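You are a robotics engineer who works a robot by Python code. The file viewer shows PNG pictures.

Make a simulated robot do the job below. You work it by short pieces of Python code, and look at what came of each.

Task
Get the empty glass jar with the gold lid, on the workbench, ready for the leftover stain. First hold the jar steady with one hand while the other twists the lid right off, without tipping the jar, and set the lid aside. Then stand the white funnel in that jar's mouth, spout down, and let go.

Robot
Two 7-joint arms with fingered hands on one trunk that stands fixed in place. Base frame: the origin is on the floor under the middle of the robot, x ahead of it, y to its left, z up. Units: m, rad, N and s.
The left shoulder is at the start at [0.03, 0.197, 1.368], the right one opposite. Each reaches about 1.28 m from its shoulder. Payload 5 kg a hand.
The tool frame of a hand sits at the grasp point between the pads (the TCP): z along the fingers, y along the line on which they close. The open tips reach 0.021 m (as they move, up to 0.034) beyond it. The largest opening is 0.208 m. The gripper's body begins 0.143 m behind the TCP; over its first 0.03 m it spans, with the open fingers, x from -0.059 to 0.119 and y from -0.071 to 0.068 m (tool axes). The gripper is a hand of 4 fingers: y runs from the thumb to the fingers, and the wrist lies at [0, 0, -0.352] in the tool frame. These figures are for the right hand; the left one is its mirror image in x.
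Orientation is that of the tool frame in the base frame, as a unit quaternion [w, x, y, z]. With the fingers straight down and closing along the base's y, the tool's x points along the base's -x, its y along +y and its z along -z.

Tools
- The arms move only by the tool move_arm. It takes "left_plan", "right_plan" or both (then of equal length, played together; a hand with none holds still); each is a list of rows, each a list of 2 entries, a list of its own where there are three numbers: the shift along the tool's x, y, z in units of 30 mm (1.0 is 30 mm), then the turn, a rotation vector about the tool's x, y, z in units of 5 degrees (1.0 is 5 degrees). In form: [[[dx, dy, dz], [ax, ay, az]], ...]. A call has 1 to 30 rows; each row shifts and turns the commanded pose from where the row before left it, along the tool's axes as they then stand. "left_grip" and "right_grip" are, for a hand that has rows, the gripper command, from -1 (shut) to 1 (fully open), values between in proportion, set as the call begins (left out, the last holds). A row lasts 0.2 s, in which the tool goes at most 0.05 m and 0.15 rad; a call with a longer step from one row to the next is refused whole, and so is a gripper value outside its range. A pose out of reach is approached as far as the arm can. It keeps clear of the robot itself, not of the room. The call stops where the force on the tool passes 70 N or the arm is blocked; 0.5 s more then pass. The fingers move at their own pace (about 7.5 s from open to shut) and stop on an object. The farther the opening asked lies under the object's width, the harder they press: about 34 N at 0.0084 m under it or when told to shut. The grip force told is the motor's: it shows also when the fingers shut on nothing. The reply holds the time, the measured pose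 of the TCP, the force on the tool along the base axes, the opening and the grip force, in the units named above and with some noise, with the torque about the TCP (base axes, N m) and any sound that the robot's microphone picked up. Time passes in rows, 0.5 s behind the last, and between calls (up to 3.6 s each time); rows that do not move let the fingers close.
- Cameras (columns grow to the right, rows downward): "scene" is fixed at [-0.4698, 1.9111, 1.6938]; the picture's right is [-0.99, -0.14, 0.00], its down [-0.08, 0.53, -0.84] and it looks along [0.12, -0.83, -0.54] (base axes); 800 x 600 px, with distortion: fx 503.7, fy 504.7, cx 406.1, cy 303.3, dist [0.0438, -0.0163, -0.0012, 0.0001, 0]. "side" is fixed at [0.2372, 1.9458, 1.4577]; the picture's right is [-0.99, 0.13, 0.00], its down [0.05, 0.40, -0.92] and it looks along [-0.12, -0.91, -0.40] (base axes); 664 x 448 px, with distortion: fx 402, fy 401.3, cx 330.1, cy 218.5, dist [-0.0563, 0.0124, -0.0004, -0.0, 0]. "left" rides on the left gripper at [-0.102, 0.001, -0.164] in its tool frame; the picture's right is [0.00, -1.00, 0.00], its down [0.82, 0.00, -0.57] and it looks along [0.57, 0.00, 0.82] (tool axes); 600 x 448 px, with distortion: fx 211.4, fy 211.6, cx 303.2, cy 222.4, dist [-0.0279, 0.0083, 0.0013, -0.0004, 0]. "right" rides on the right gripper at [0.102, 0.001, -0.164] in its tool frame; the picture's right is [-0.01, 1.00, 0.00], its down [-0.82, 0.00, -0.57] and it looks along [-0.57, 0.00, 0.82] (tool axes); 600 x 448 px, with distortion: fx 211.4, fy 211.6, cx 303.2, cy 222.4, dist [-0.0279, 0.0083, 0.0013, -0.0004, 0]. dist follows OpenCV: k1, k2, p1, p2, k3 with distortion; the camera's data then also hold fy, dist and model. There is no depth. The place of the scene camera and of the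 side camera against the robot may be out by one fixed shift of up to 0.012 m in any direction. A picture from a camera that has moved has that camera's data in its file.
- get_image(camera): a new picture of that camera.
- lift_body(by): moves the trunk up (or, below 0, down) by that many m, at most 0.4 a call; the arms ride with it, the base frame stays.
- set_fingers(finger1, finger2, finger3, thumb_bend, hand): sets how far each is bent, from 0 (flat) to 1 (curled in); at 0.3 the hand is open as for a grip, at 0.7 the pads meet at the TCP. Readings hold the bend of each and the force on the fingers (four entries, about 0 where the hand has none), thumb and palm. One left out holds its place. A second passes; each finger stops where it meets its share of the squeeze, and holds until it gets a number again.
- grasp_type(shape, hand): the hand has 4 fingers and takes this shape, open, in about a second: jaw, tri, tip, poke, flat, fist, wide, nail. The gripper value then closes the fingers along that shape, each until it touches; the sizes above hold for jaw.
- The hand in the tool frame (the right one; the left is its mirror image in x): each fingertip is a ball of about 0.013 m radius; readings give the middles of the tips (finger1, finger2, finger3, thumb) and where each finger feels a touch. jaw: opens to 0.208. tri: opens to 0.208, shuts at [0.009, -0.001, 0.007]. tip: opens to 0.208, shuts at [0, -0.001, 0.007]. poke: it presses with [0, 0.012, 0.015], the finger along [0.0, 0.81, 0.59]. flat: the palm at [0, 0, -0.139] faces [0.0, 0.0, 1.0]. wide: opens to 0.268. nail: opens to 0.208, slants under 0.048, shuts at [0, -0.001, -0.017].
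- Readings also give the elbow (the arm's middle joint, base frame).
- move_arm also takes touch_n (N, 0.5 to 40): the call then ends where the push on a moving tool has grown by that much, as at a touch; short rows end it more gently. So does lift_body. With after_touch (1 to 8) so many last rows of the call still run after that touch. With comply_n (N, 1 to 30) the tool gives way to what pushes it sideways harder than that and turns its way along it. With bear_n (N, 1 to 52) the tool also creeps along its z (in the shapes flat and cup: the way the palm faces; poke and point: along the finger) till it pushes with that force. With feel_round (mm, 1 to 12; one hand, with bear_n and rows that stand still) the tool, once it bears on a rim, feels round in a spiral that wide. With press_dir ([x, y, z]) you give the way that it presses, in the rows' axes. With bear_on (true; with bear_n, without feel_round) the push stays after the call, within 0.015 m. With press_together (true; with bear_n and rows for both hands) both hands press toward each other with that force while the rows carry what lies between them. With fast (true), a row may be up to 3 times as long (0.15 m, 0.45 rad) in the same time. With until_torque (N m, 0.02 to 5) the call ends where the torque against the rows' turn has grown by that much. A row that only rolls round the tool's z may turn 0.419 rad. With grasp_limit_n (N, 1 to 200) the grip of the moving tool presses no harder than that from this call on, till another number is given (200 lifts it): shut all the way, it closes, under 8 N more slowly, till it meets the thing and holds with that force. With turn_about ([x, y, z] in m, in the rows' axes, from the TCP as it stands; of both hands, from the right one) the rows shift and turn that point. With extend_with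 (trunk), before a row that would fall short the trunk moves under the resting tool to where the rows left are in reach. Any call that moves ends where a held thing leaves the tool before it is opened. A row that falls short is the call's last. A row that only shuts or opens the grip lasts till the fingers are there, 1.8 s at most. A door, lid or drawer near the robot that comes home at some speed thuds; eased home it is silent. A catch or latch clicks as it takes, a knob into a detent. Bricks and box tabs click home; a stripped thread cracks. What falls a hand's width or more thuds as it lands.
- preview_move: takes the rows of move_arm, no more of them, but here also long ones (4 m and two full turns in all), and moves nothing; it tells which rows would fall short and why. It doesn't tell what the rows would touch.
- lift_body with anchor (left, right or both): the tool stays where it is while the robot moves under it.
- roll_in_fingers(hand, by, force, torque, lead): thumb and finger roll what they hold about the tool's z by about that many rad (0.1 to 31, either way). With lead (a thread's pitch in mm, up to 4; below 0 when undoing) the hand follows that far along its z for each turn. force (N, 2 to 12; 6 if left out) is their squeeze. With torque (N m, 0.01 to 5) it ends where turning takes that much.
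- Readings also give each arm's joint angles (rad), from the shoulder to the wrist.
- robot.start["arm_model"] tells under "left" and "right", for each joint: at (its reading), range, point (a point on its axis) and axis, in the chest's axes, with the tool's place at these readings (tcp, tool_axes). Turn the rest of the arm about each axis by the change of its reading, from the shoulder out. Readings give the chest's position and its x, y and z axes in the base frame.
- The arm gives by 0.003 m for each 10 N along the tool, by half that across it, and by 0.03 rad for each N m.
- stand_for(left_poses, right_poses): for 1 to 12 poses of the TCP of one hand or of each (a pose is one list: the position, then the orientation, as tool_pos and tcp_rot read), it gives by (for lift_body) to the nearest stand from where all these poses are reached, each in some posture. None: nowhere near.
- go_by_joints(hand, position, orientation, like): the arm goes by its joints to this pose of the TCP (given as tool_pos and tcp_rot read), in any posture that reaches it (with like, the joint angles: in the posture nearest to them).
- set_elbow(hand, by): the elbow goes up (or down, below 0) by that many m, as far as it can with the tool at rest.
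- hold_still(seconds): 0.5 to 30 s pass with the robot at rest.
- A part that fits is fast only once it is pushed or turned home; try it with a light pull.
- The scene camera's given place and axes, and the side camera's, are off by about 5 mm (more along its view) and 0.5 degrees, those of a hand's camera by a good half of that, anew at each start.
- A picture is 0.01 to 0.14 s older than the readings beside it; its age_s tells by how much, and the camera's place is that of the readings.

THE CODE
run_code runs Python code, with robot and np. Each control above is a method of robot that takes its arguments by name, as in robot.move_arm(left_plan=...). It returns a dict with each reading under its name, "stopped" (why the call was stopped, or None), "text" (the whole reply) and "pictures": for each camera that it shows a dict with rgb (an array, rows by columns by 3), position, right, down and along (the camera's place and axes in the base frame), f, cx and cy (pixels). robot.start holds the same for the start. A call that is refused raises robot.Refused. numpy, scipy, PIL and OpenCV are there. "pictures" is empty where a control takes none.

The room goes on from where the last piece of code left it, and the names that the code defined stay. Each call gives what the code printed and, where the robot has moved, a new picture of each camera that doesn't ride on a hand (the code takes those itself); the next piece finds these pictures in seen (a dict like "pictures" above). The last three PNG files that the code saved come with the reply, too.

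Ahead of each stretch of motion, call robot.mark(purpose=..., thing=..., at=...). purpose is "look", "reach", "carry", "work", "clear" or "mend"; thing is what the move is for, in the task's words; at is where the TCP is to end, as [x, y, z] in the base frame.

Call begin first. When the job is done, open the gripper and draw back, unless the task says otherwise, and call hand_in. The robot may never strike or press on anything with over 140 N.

Request:
begin()

```text
The code runs in /workdir/runs/start0.
clock: 0.0
left_tool_pos: [0.6395, 0.1246, 1.2264]
left_tcp_rot: [-0.001, 0.001, 1.0, 0.002]
left_ft_force: [0.1, 0.3, 1.2]
left_ft_torque: [-0.01, 0.04, 0.01]
left_width: 0.2082
left_finger_force: 0.1
left_shape: jaw
left_bend: [0.3, 0.3, 0.3, 0.3]
left_finger forces: [0.1, 0.1, 0.0, 0.1, 0.0, 0.0]
left_fingertips: [[-0.037, 0.1169, 0.0084], [-0.0004, 0.1176, 0.008], [0.0373, 0.1171, 0.0083], [-0.0008, -0.1199, 0.0059]]
left_joint angles: [-0.25, 0.445, -0.028, 1.784, -0.387, 1.026, 2.014]
left_elbow: [0.2647, 0.2822, 1.7773]
right_tool_pos: [0.6409, -0.4825, 1.191]
right_tcp_rot: [0.0, 0.0, 1.0, 0.0]
right_ft_force: [0.2, -0.4, 0.2]
right_ft_torque: [0.01, -0.02, 0.02]
right_width: 0.2079
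right_finger_force: 0.1
right_shape: jaw
right_bend: [0.3, 0.3, 0.3, 0.3]
right_finger forces: [0.1, 0.1, 0.0, 0.0, 0.1, 0.0]
right_fingertips: [[0.0374, 0.1158, 0.0089], [-0.0006, 0.1166, 0.0088], [-0.0368, 0.1173, 0.0085], [0.0007, -0.1187, 0.0059]]
right_joint angles: [0.367, 0.398, 0.052, 1.635, -0.412, 1.03, -1.691]
right_elbow: [0.2434, -0.4131, 1.7406]
trunk travel left (down, up): [-0.22, 0.27]
chest position: [0.0051, -0.002, 1.3663]
chest axes: [[1.0, -0.0004, -0.0037], [0.0004, 1.0, 0.001], [0.0037, -0.001, 1.0]]
at 0 s; pictures: scene, side
```

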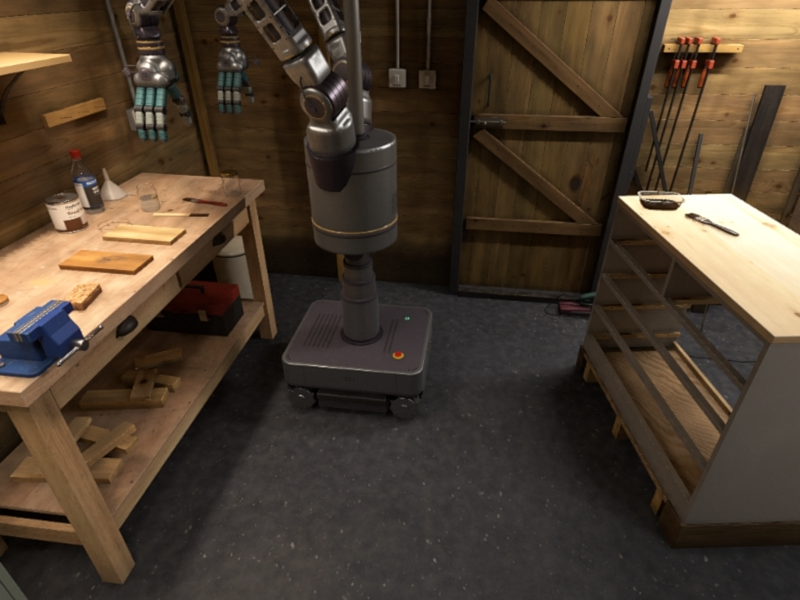

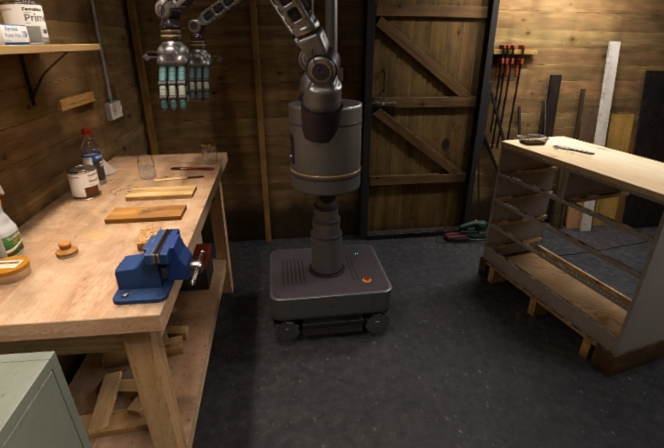

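```python
from PIL import Image
import cv2, json
print(robot.start.keys())
print(robot.start['arm_model'])
P={}
for c in ['scene','side','left','right']:
    r=robot.get_image(camera=c)
    P[c]=r['pictures'][c]
    print(c,{k:v for k,v in P[c].items() if k!='rgb'})
def crop(p,box,s,name):
    im=Image.fromarray(p['rgb']).crop(box); im=im.resize((im.width*s,im.height*s),Image.LANCZOS); im.save(name)
crop(P['scene'],(30,130,290,290),5,'a.png')
crop(P['left'],(0,0,600,448),2,'l.png')
crop(P['right'],(0,0,600,448),2,'r.png')
```

```text
dict_keys(['stopped', 'text', 'clock', 'left_tool_pos', 'left_tcp_rot', 'left_ft_force', 'left_ft_torque', 'left_width', 'left_finger_force', 'left_shape', 'left_bend', 'left_finger forces', 'left_fingertips', 'left_joint angles', 'left_elbow', 'right_tool_pos', 'right_tcp_rot', 'right_ft_force', 'right_ft_torque', 'right_width', 'right_finger_force', 'right_shape', 'right_bend', 'right_finger forces', 'right_fingertips', 'right_joint angles', 'right_elbow', 'trunk travel left (down, up)', 'chest position', 'chest axes', 'pictures', 'arm_model'])
{'left': {'at': [-0.24888, 0.44419, -0.0281, 1.7832, -0.38781, 1.0266, 2.01428], 'range': [[-2.25147, 2.25147], [-1.46608, 2.05949], [-2.56563, 2.56563], [0.03491, 2.56563], [-2.86234, 2.86234], [-2.00713, 2.00713], [-3.00197, 3.00197]], 'point': [[0.0255, 0.1371, -0.1655], [0.0249, 0.1983, 0.0016], [0.0842, 0.2286, 0.1287], [0.2606, 0.285, 0.411], [0.3957, 0.2389, 0.3729], [0.6287, 0.1284, 0.2191], [0.6292, 0.1283, 0.1491]], 'axis': [[-0.0035, 0.3439, 0.939], [0.2475, 0.9101, -0.3323], [-0.4133, -0.2111, -0.8858], [0.2228, 0.9198, -0.3231], [-0.776, 0.3679, 0.5124], [0.4294, 0.9031, 0.0017], [-0.0064, 0.0012, 1.0]], 'slides': [False, False, False, False, False, False, False], 'tcp': [0.631, 0.128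, -0.1331], 'tool_axes': [[-1.0, 0.0004, -0.0064], [0.0004, 1.0, -0.0012], [0.0064, -0.0012, -1.0]]}, 'right': {'at': [0.36722, 0.39846, 0.05219, 1.63485, -0.41172, 1.03027, -1.69122], 'range': [[-2.25147, 2.25147], [-1.46608, 2.05949], [-2.56563, 2.56563], [0.03491, 2.56563], [-2.86234, 2.86234], [-2.00713, 2.00713], [-3.00197, 3.00197]], 'point': [[0.0255, -0.1346, -0.1653], [0.0249, -0.1955, 0.002], [0.0764, -0.2595, 0.1197], [0.2346, -0.4146, 0.3745], [0.3732, -0.4487, 0.3366], [0.6299, -0.4798, 0.1838], [0.6304, -0.4798, 0.1138]], 'axis': [[0.0035, 0.3419, -0.9397], [0.3579, 0.8771, 0.3205], [0.3591, -0.4461, 0.8198], [0.3124, 0.8852, 0.3448], [0.8547, -0.1034, -0.5087], [0.1203, 0.9927, 0.0003], [0.0068, -0.0005, -1.0]], 'slides': [False, False, False, False, False, False, False], 'tcp': [0.6323, -0.48, -0.1683], 'tool_axes': [[-1.0, 0.0001, -0.0068], [0.0001, 1.0, -0.0005], [0.0068, -0.0005, -1.0]]}}
scene {'position': array([-0.4698,  1.9111,  1.6938]), 'right': array([-0.9898, -0.1426,  0.    ]), 'down': array([-0.0767,  0.5325, -0.843 ]), 'along': array([ 0.1202, -0.8344, -0.538 ]), 'f': 503.7, 'cx': 406.1, 'cy': 303.3, 'fy': 504.7, 'dist': array([ 0.0438, -0.0163, -0.0012,  0.0001,  0.    ]), 'model': 'radial', 'age_s': 0.038}
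side {'position': array([0.2372, 1.9458, 1.4577]), 'right': array([-0.9917,  0.1287,  0.    ]), 'down': array([ 0.0514,  0.3965, -0.9166]), 'along': array([-0.1179, -0.909 , -0.3998]), 'f': 402.0, 'cx': 330.1, 'cy': 218.5, 'fy': 401.3, 'dist': array([-0.0563,  0.0124, -0.0004, -0.    ,  0.    ]), 'model': 'radial', 'age_s': 0.017}
left {'position': array([0.7422, 0.126 , 1.3902]), 'right': array([ 0.0026, -1.    , -0.0013]), 'down': array([-0.8203, -0.0029,  0.5719]), 'along': array([-5.719e-01, -4.000e-04, -8.203e-01]), 'f': 211.4, 'cx': 303.2, 'cy': 222.4, 'fy': 211.6, 'dist': array([-0.0279,  0.0083,  0.0013, -0.0004,  0.    ]), 'model': 'radial', 'age_s': 0.026}
right {'position': array([ 0.5395, -0.4817,  1.3548]), 'right': array([0.0038, 1.    , 0.0016]), 'down': array([ 0.8212, -0.0041,  0.5706]), 'along': array([ 0.5706, -0.0009, -0.8212]), 'f': 211.4, 'cx': 303.2, 'cy': 222.4, 'fy': 211.6, 'dist': array([-0.0279,  0.0083,  0.0013, -0.0004,  0.    ]), 'model': 'radial', 'age_s': 0.019}
at 0 s; pictures: a.png, l.png, r.png
```

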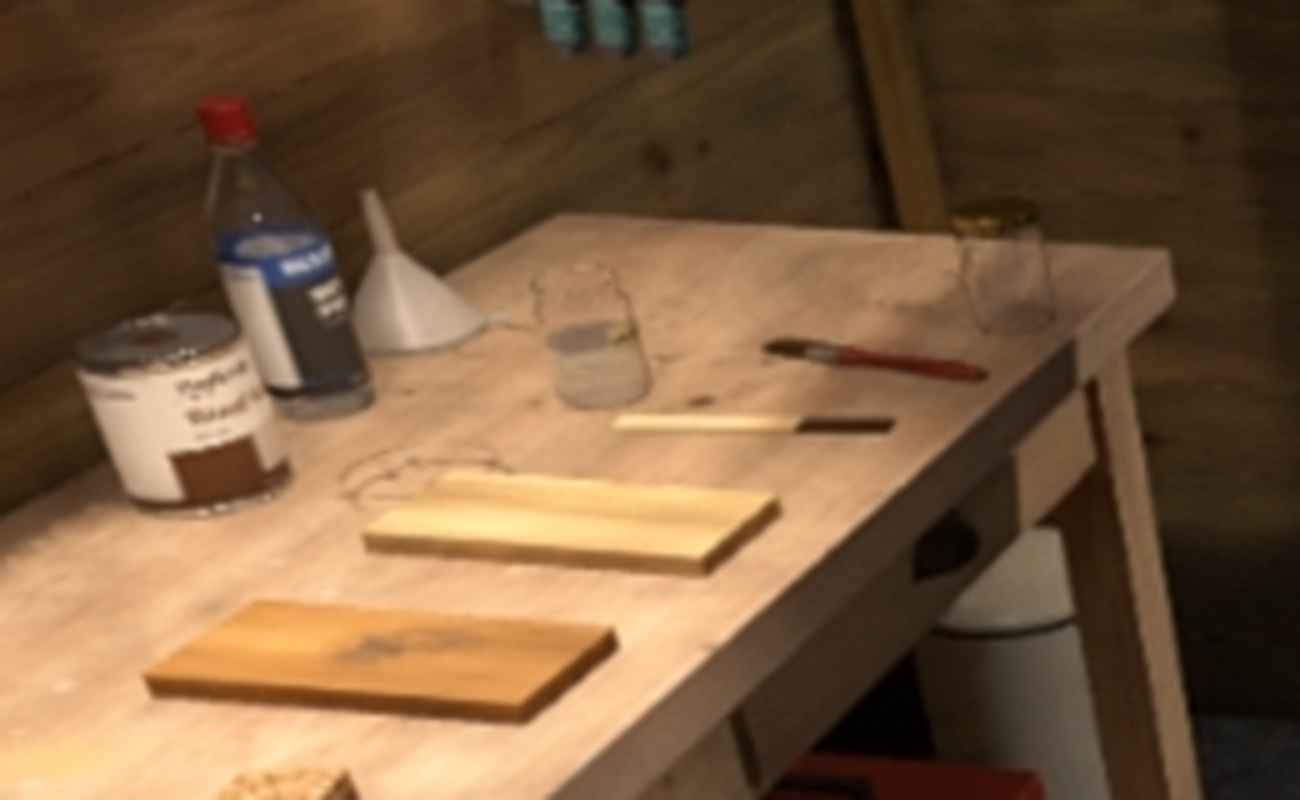

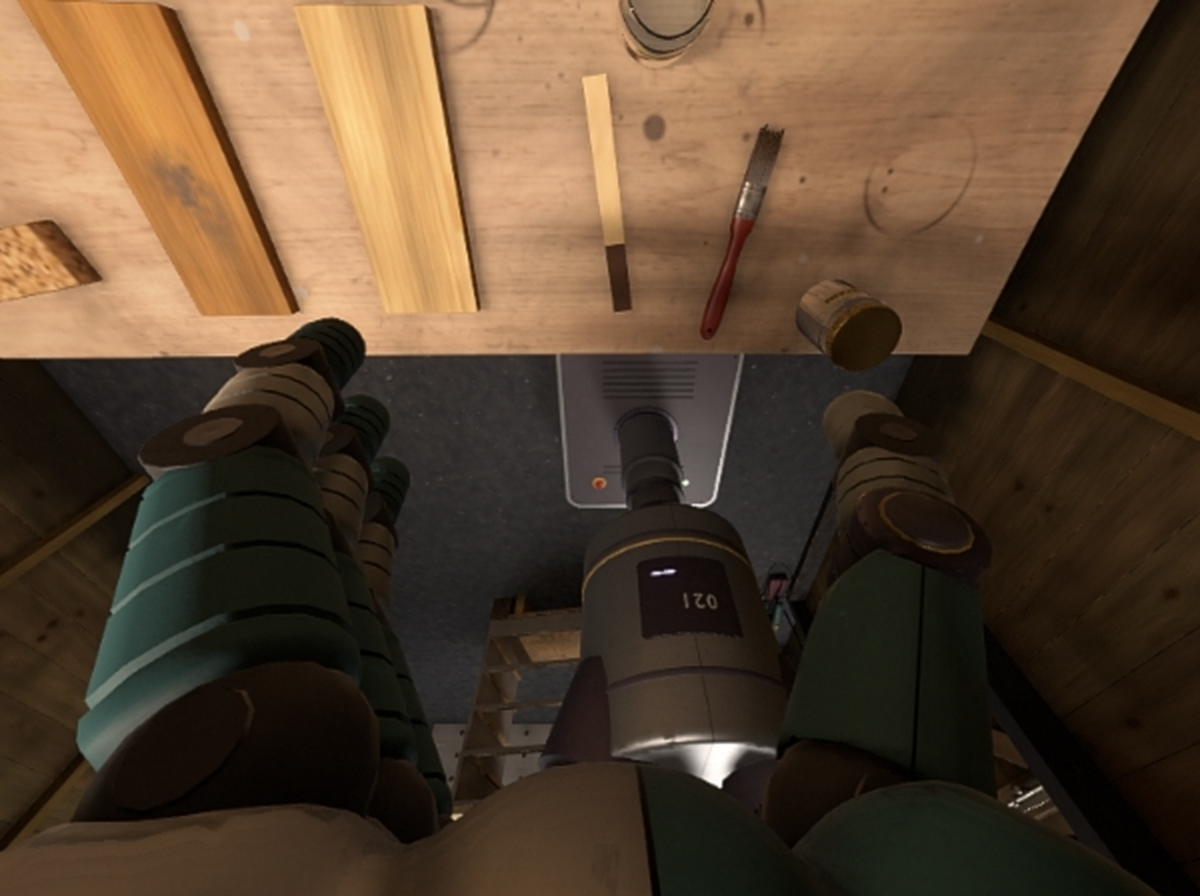

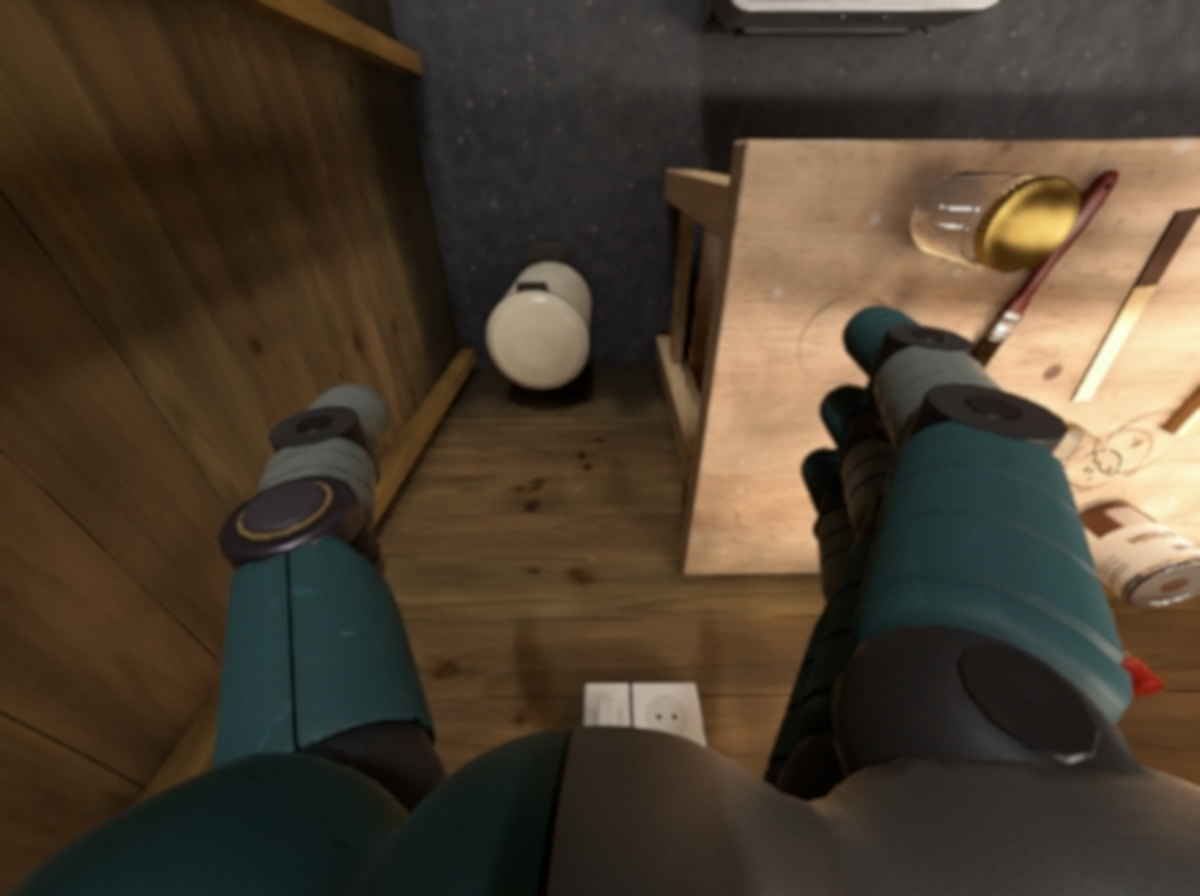

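```python
from PIL import ImageDraw
from scipy.spatial.transform import Rotation as Rot
from scipy.optimize import least_squares
def K(p): return np.array([[p['f'],0,p['cx']],[0,p.get('fy',p['f']),p['cy']],[0,0,1.]])
def Rc(p): return np.array([p['right'],p['down'],p['along']])
def ray(p,u,v):
    x=cv2.undistortPoints(np.array([[[u,v]]],float),K(p),np.array(p['dist']))[0,0]
    d=Rc(p).T@np.array([x[0],x[1],1]); return np.array(p['position']),d/np.linalg.norm(d)
def proj(p,X):
    X=np.atleast_2d(X).astype(float)
    c=(X-p['position'])@Rc(p).T
    return cv2.projectPoints(c,np.zeros(3),np.zeros(3),K(p),np.array(p['dist']))[0][:,0]
def onz(p,u,v,z):
    o,d=ray(p,u,v); return o+d*(z-o[2])/d[2]
def tri(obs):
    A=np.zeros((3,3));b=np.zeros(3)
    for p,u,v in obs:
        o,d=ray(p,u,v);M=np.eye(3)-np.outer(d,d);A+=M;b+=M@o
    X=np.linalg.solve(A,b)
    return X,[np.round(proj(p,X)[0]-[u,v],1) for p,u,v in obs]
def gcrop(p,box,s,name=None,step=10,curves=[],gamma=1.0):
    rgb=p['rgb']
    if gamma!=1: rgb=(255*(rgb/255.)**gamma).astype(np.uint8)
    im=Image.fromarray(rgb).crop(box); im=im.resize((im.width*s,im.height*s),Image.BICUBIC)
    d=ImageDraw.Draw(im)
    for u in range((box[0]//step+1)*step,box[2],step):
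        x=(u-box[0]+.5)*s; d.line([x,0,x,8],fill=(0,255,0)); d.text((x+2,8),str(u),fill=(0,255,0))
    for v in range((box[1]//step+1)*step,box[3],step):
        y=(v-box[1]+.5)*s; d.line([0,y,8,y],fill=(0,255,0)); d.text((10,y-5),str(v),fill=(0,255,0))
    for c in curves:
        q=proj(p,c); q=(q-np.array(box[:2])+.5)*s
        for a in q: d.ellipse([a[0]-1,a[1]-1,a[0]+1,a[1]+1],fill=(0,255,255))
    if name: im.save(name)
    return im
gcrop(P['left'],(380,120,510,200),9,'l.png',gamma=0.7)
gcrop(P['right'],(440,60,570,150),9,'r.png')
gcrop(P['side'],(60,115,240,215),7,'a.png',gamma=0.7)
```

```text
at 0 s; pictures: l.png, r.png, a.png
```

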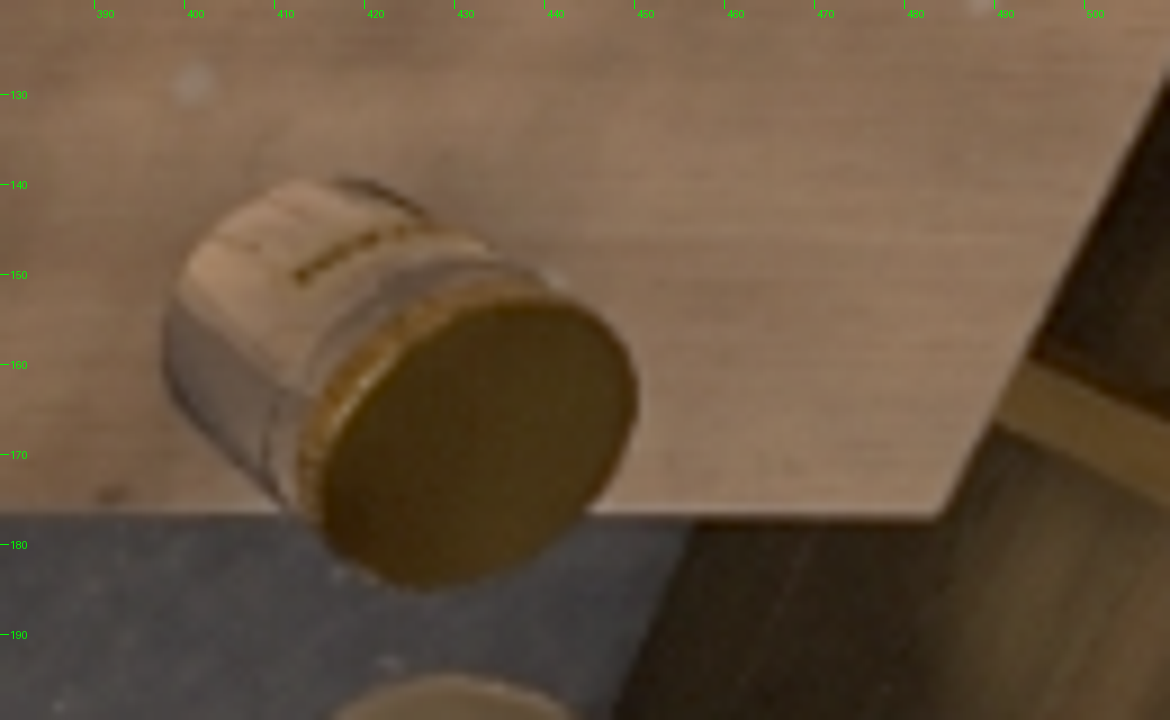

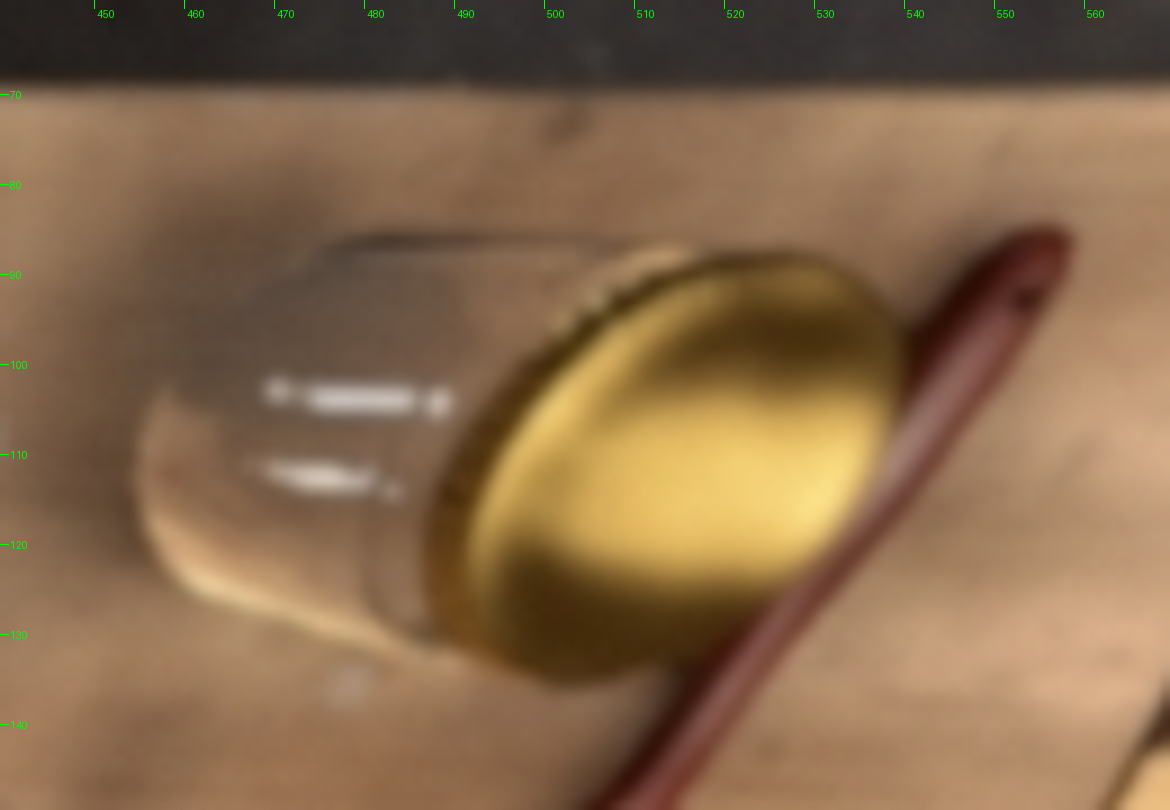

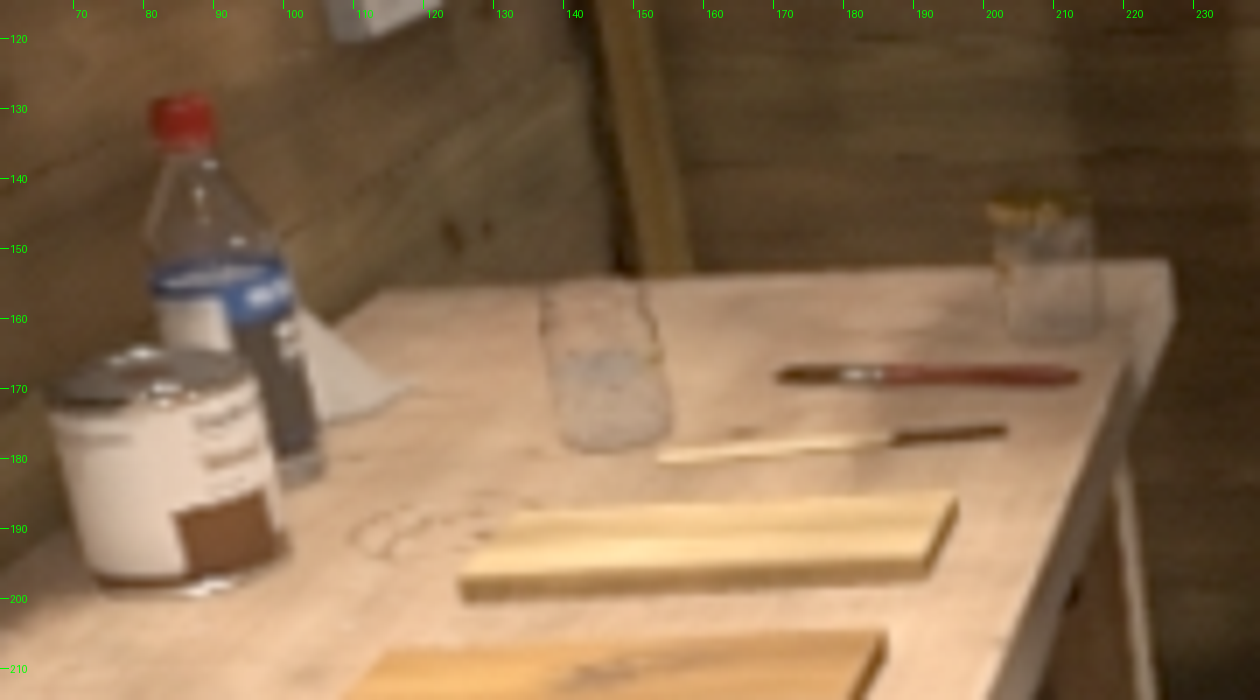

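```python
L,R,S,D=P['left'],P['right'],P['scene'],P['side']
print('corner',tri([(L,484,177),(R,373.5,69.3)]))
print('corner',tri([(L,484,177),(R,373.5,69.3),(S,263.3,179.7),(D,226.3,151.7)]))
print('knot',tri([(L,392,174.5),(R,502.3,73.2)]))
print('spot',tri([(L,401,128.5),(R,478.2,135.8)]))
print('spot2',tri([(L,326.5,63.2),(R,526,186)]))
print('spot3',tri([(L,488.6,119.5),(R,387.7,146.5)]))
print('lid',tri([(L,432.7,168.8),(R,515.6,111.8)]))
def circ(c,r,n=60):
    t=np.linspace(0,2*np.pi,n,endpoint=False); return np.array(c)+r*np.c_[np.cos(t),np.sin(t),0*t]
def fitcirc(obs,x0):
    def f(x):
        return [np.linalg.norm(onz(p,u,v,x[2])[:2]-x[:2])-x[3] for p,u,v in obs]
    s=least_squares(f,x0); return s.x,np.round(s.fun,4)
def px(box,s,pts,p): return [(p,box[0]+x/s-.5,box[1]+y/s-.5) for x,y in pts]
obs=px((380,120),9,[(530,298),(600,322),(638,395),(600,495),(520,565),(425,592),(350,562),(320,490),(365,392),(440,325)],L)+px((440,60),9,[(780,250),(870,282),(908,360),(870,485),(770,600),(680,662),(570,688),(490,645),(468,560),(530,410),(650,292)],R)
print(fitcirc(obs,[.5,-.2,.95,.035]))
gcrop(S,(85,155,145,210),16,'a.png',step=5)
gcrop(S,(210,160,270,205),16,'b.png',step=5,gamma=.6)
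```

```text
corner (array([ 0.52795743, -0.34985318,  0.87269744]), [array([-0.4,  0.5]), array([-0.4,  0.9])])
corner (array([ 0.53567933, -0.34420467,  0.88756693]), [array([ 3., -0.]), array([4.2, 5.8]), array([ 2.7, -1.2]), array([-0.1,  1.8])])
knot (array([ 0.53227708, -0.1036763 ,  0.87286662]), [array([-0.2,  0.5]), array([-0.7,  0.8])])
spot (array([ 0.64471617, -0.09768042,  0.87376668]), [array([-0.2,  0.4]), array([-0.3,  0.4])])
spot2 (array([0.76425807, 0.08104575, 0.87428234]), [array([-0.2,  0.6]), array([-0.3,  0.3])])
spot3 (array([ 0.6677087 , -0.29243053,  0.87376959]), [array([ 0.2, -0.2]), array([ 0.1, -0.2])])
lid (array([ 0.58642916, -0.13750818,  0.97787896]), [array([-0.7,  1.3]), array([-1.5,  1.7])])
(array([ 0.58642073, -0.13754649,  0.97872608,  0.03466246]), array([ 0.0012,  0.0006,  0.0006, -0.001 , -0.0015, -0.0011, -0.0014,
       -0.0005, -0.0014,  0.0001,  0.0015,  0.0005,  0.0011,  0.0008,
       -0.0002,  0.0003,  0.    , -0.001 , -0.0007,  0.0002,  0.0021]))
at 0 s; pictures: a.png, b.png
```

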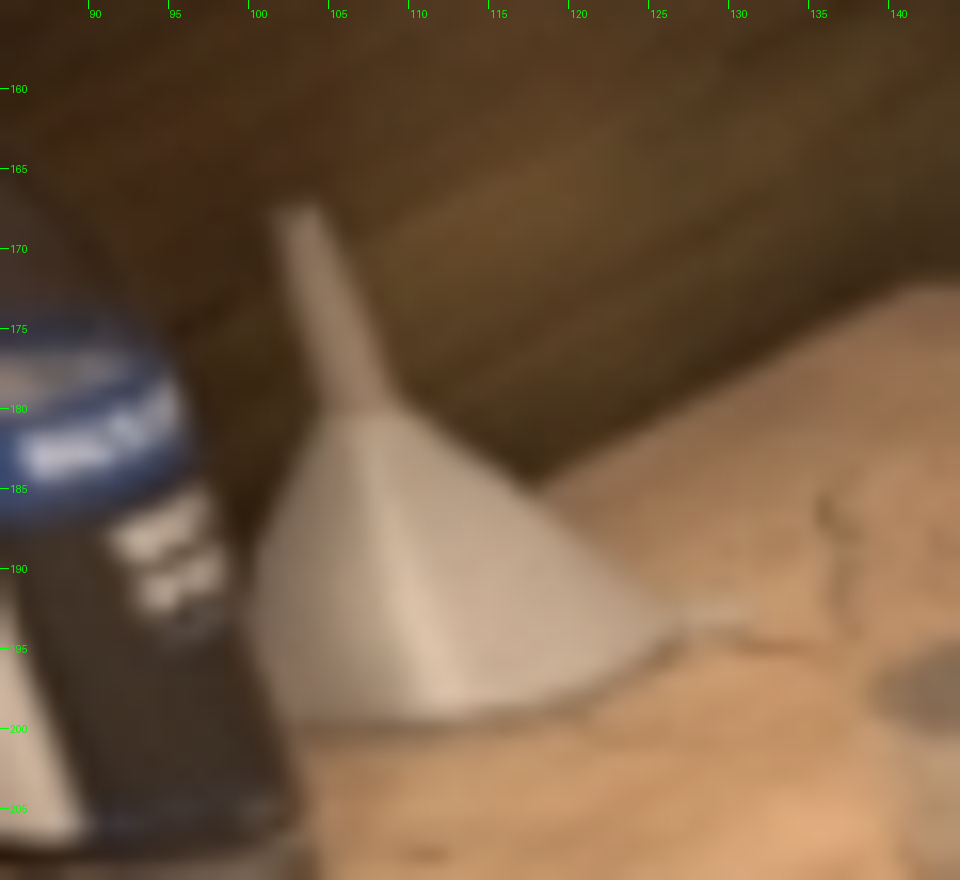

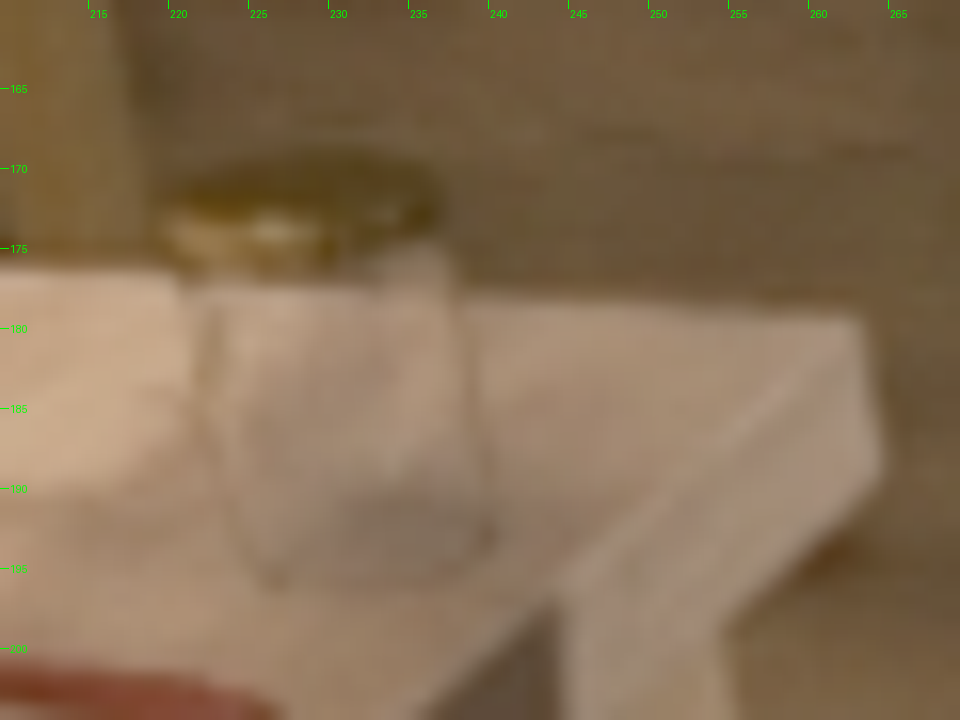

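```python
ZT=0.873
pts={'corner':onz(L,484,177,ZT),'lid':np.array([.5864,-.1375,.978]),
'backcorner':onz(R,342.5,287,ZT),
'brushend':onz(L,354,169,ZT+.005),'brushtip':onz(L,386,63.5,ZT+.004),
'stickdark':onz(L,311.5,155,ZT+.003),'sticklight':onz(L,297.3,37.5,ZT+.003)}
for k,v in pts.items(): print(k,v.round(4),proj(S,v).round(1),proj(D,v).round(1),proj(R,v).round(1))
oS={'corner':(263.2,179.4),'lid':(228.4,171.2),'backcorner':(141.3,172.2),'brushend':(227.2,204.3),'brushtip':(182.2,198.9),'stickdark':(208.3,214.6),'sticklight':(152.3,214.2)}
oD={'corner':(226.3,151.6),'lid':(207.8,142.5),'backcorner':(113.5,156.1),'brushend':(213.7,168.2),'brushtip':(170.3,168),'stickdark':(203.2,176),'sticklight':(153.3,179.8)}
def recal(p,o):
    def mk(x):
        q=dict(p);Rr=Rot.from_rotvec(x[:3]).as_matrix()
        for k in ['right','down','along']: q[k]=Rr@p[k]
        q['position']=p['position']+x[3:]; return q
    def f(x):
        q=mk(x); return np.r_[np.concatenate([(proj(q,pts[k])[0]-o[k])/0.7 for k in o]),x[:3]/0.009,x[3:]/0.01]
    s=least_squares(f,np.zeros(6)); print(s.x.round(4),s.fun.round(1)); return mk(s.x)
S2=recal(S,oS);D2=recal(D,oD)
for uv in [(100,193.5),(103,199.5),(110,200),(118,199),(124,196.3),(126.5,193.5),(131,193),(113.3,194)]: print(uv,onz(S2,*uv,ZT).round(4))
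for uv in [(105,174.5),(112,173),(115.5,170.5),(119.5,170)]: print(uv,onz(D2,*uv,ZT).round(4))
print('bottle cap',tri([(S2,74.5,150.5),(D2,85.5,129)]))
print('bottle cap',tri([(S2,74.5,150.5),(D2,85.5,129),(R,572,340)]))
print('jar2 top',tri([(S2,144.5,185.5),(D2,144.3,155.5)]), onz(S2,151,207.5,ZT),onz(D2,147.5,176.5,ZT),onz(L,331,10,ZT))
print('can top',tri([(S2,61,197.3),(D2,80.7,168),(R,585,292)]))
gcrop(R,(400,150,600,360),5,'r.png')
```

```text
corner [ 0.5295 -0.3499  0.873 ] [[268.1 181.1]] [[227.7 155.7]] [[373.   71.2]]
lid [ 0.5864 -0.1375  0.978 ] [[233.9 173. ]] [[210.1 146.6]] [[514.1 113.4]]
backcorner [ 1.1527 -0.3443  0.873 ] [[145.9 174.5]] [[114.7 160.3]] [[342.5 287. ]]
brushend [ 0.5495 -0.0018  0.878 ] [[233.1 206.9]] [[216.1 172.8]] [[551.7  84.8]]
brushtip [ 0.7657 -0.0361  0.877 ] [[188.9 201.2]] [[172.7 172.8]] [[480.8 187.2]]
stickdark [0.5836 0.1061 0.876 ] [[213.9 216.7]] [[205.7 180.3]] [[593.3 104.6]]
sticklight [0.8039 0.1377 0.876 ] [[158.6 216.4]] [[155.4 184.5]] [[538.4 200.5]]
[ 0.0002  0.0049 -0.0028 -0.012  -0.0008 -0.0036] [-0.2 -0.2  0.2 -0.4 -1.4 -0.   0.5  0.8  1.4  0.1 -0.4  0.   0.1 -0.2
  0.   0.5 -0.3 -1.2 -0.1 -0.4]
[ 0.007   0.0019  0.0005 -0.009   0.0052 -0.0056] [-0.6 -0.   0.5 -0.3 -0.9 -0.3  0.4  0.4  0.4  0.5  0.4 -0.2 -0.1  0.2
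  0.8  0.2  0.1 -0.9  0.5 -0.6]
(100, 193.5) [ 1.1566 -0.0447  0.873 ]
(103, 199.5) [1.0992 0.0186 0.873 ]
(110, 200) [1.0671 0.0188 0.873 ]
(118, 199) [1.0415 0.0023 0.873 ]
(124, 196.3) [ 1.0358 -0.0315  0.873 ]
(126.5, 193.5) [ 1.0455 -0.0647  0.873 ]
(131, 193) [ 1.0302 -0.0738  0.873 ]
(113.3, 194) [ 1.0972 -0.0491  0.873 ]
(105, 174.5) [1.0648 0.0104 0.873 ]
(112, 173) [ 1.0393 -0.01    0.873 ]
(115.5, 170.5) [ 1.0369 -0.0509  0.873 ]
(119.5, 170) [ 1.0196 -0.0569  0.873 ]
bottle cap (array([1.04921592, 0.13638838, 1.11637162]), [array([ 0., -0.]), array([-0.,  0.])])
bottle cap (array([1.04317391, 0.14491142, 1.11732653]), [array([-0.1,  0.4]), array([0.5, 0.1]), array([0.5, 1.3])])
jar2 top (array([0.84046839, 0.08505192, 0.97598685]), [array([-0.2, -0.4]), array([0.2, 0.3])]) [0.85237475 0.06753126 0.873     ] [0.84833094 0.0712787  0.873     ] [0.84225988 0.07736862 0.873     ]
can top (array([1.02812046, 0.30217635, 0.99251874]), [array([-0.1,  0.1]), array([-0.1, -0.3]), array([-0.2, -0.3])])
at 0 s; pictures: r.png
```

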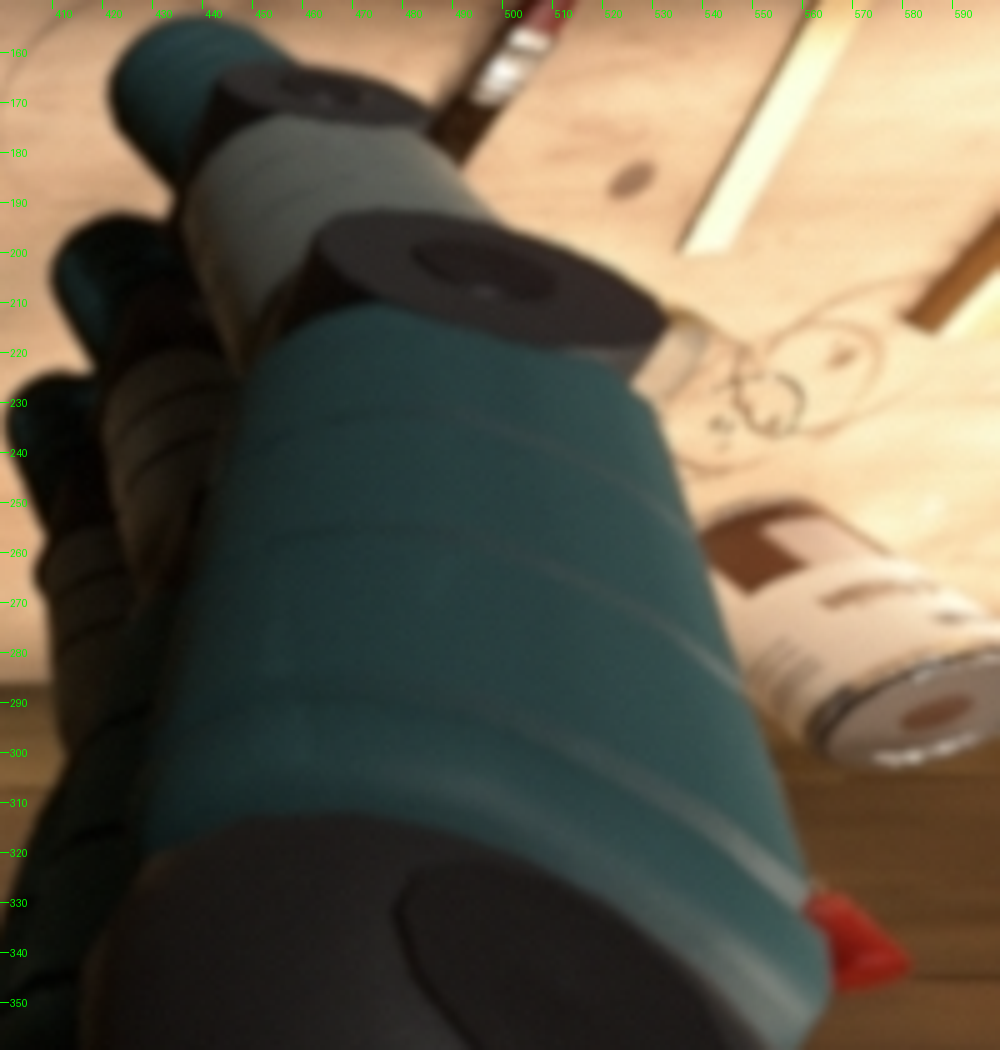

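```python
def onvert(p,u,v,xy):
    o,d=ray(p,u,v); t=np.dot(np.array(xy)-o[:2],d[:2])/np.dot(d[:2],d[:2]); return o+t*d
F=np.array([1.091,-0.035])
for uv in [(102.9,167.6),(101.4,167.6),(104.4,167.6),(104.5,180),(109.7,179.5),(100,193),(126,193)]: print(uv,onvert(S2,*uv,F).round(4))
cv=[circ([*F,ZT],.055),circ([*F,ZT+.065],.01,20),circ([*F,ZT+.122],.006,12)]
gcrop(S2,(85,155,145,210),16,'a.png',step=5,curves=cv)
J=np.array([.5864,-.1375])
cj=[circ([*J,ZT],.036),circ([*J,ZT+.08],.036),circ([*J,.978],.035),circ([*J,.964],.035)]
a=gcrop(L,(385,125,465,195),9,gamma=0.7,curves=cj);b=gcrop(R,(445,75,550,145),9,curves=cj)
im=Image.new('RGB',(a.width+b.width,a.height));im.paste(a,(0,0));im.paste(b,(a.width,0));im.save('l.png')
# walls from floor lines in right camera
for uv in [(245,183),(320,183),(228,170),(213,60)]: print('floor',uv,onz(R,*uv,0).round(3))
gcrop(R,(200,0,420,400),3,'r.png',step=20,gamma=.7)
print('socket',tri([(R,293,342),(D2,121,100)]))
print('shelf',tri([(S2,70,55),(D2,101,44)]))
print('batten',tri([(S2,105,99),(D2,93,92)]),tri([(S2,45,115),(D2,61,99)]))
```

```text
(102.9, 167.6) [ 1.0926 -0.0337  0.9952]
(101.4, 167.6) [ 1.0967 -0.0303  0.996 ]
(104.4, 167.6) [ 1.0884 -0.0371  0.9944]
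(104.5, 180) [ 1.0996 -0.0279  0.943 ]
(109.7, 179.5) [ 1.0845 -0.0402  0.942 ]
(100, 193) [ 1.1243 -0.0071  0.891 ]
(126, 193) [ 1.0492 -0.0674  0.8741]
floor (245, 183) [ 1.147 -0.885  0.   ]
floor (320, 183) [ 1.15  -0.366  0.   ]
floor (228, 170) [ 1.052 -0.984  0.   ]
floor (213, 60) [ 0.46  -0.943  0.   ]
socket (array([ 1.0947569 , -0.50711111,  1.12539939]), [array([ 0.3, 15.6]), array([3.6, 5.2])])
shelf (array([0.89784384, 0.18541541, 1.45306327]), [array([0.1, 0.1]), array([-0.1, -0.1])])
batten (array([ 1.14268419, -0.24094549,  1.22887349]), [array([-0.2, -0.3]), array([0.1, 0.2])]) (array([1.1223094 , 0.1312273 , 1.24215699]), [array([-0.2, -0.4]), array([0.2, 0.3])])
at 0 s; pictures: a.png, l.png, r.png
```

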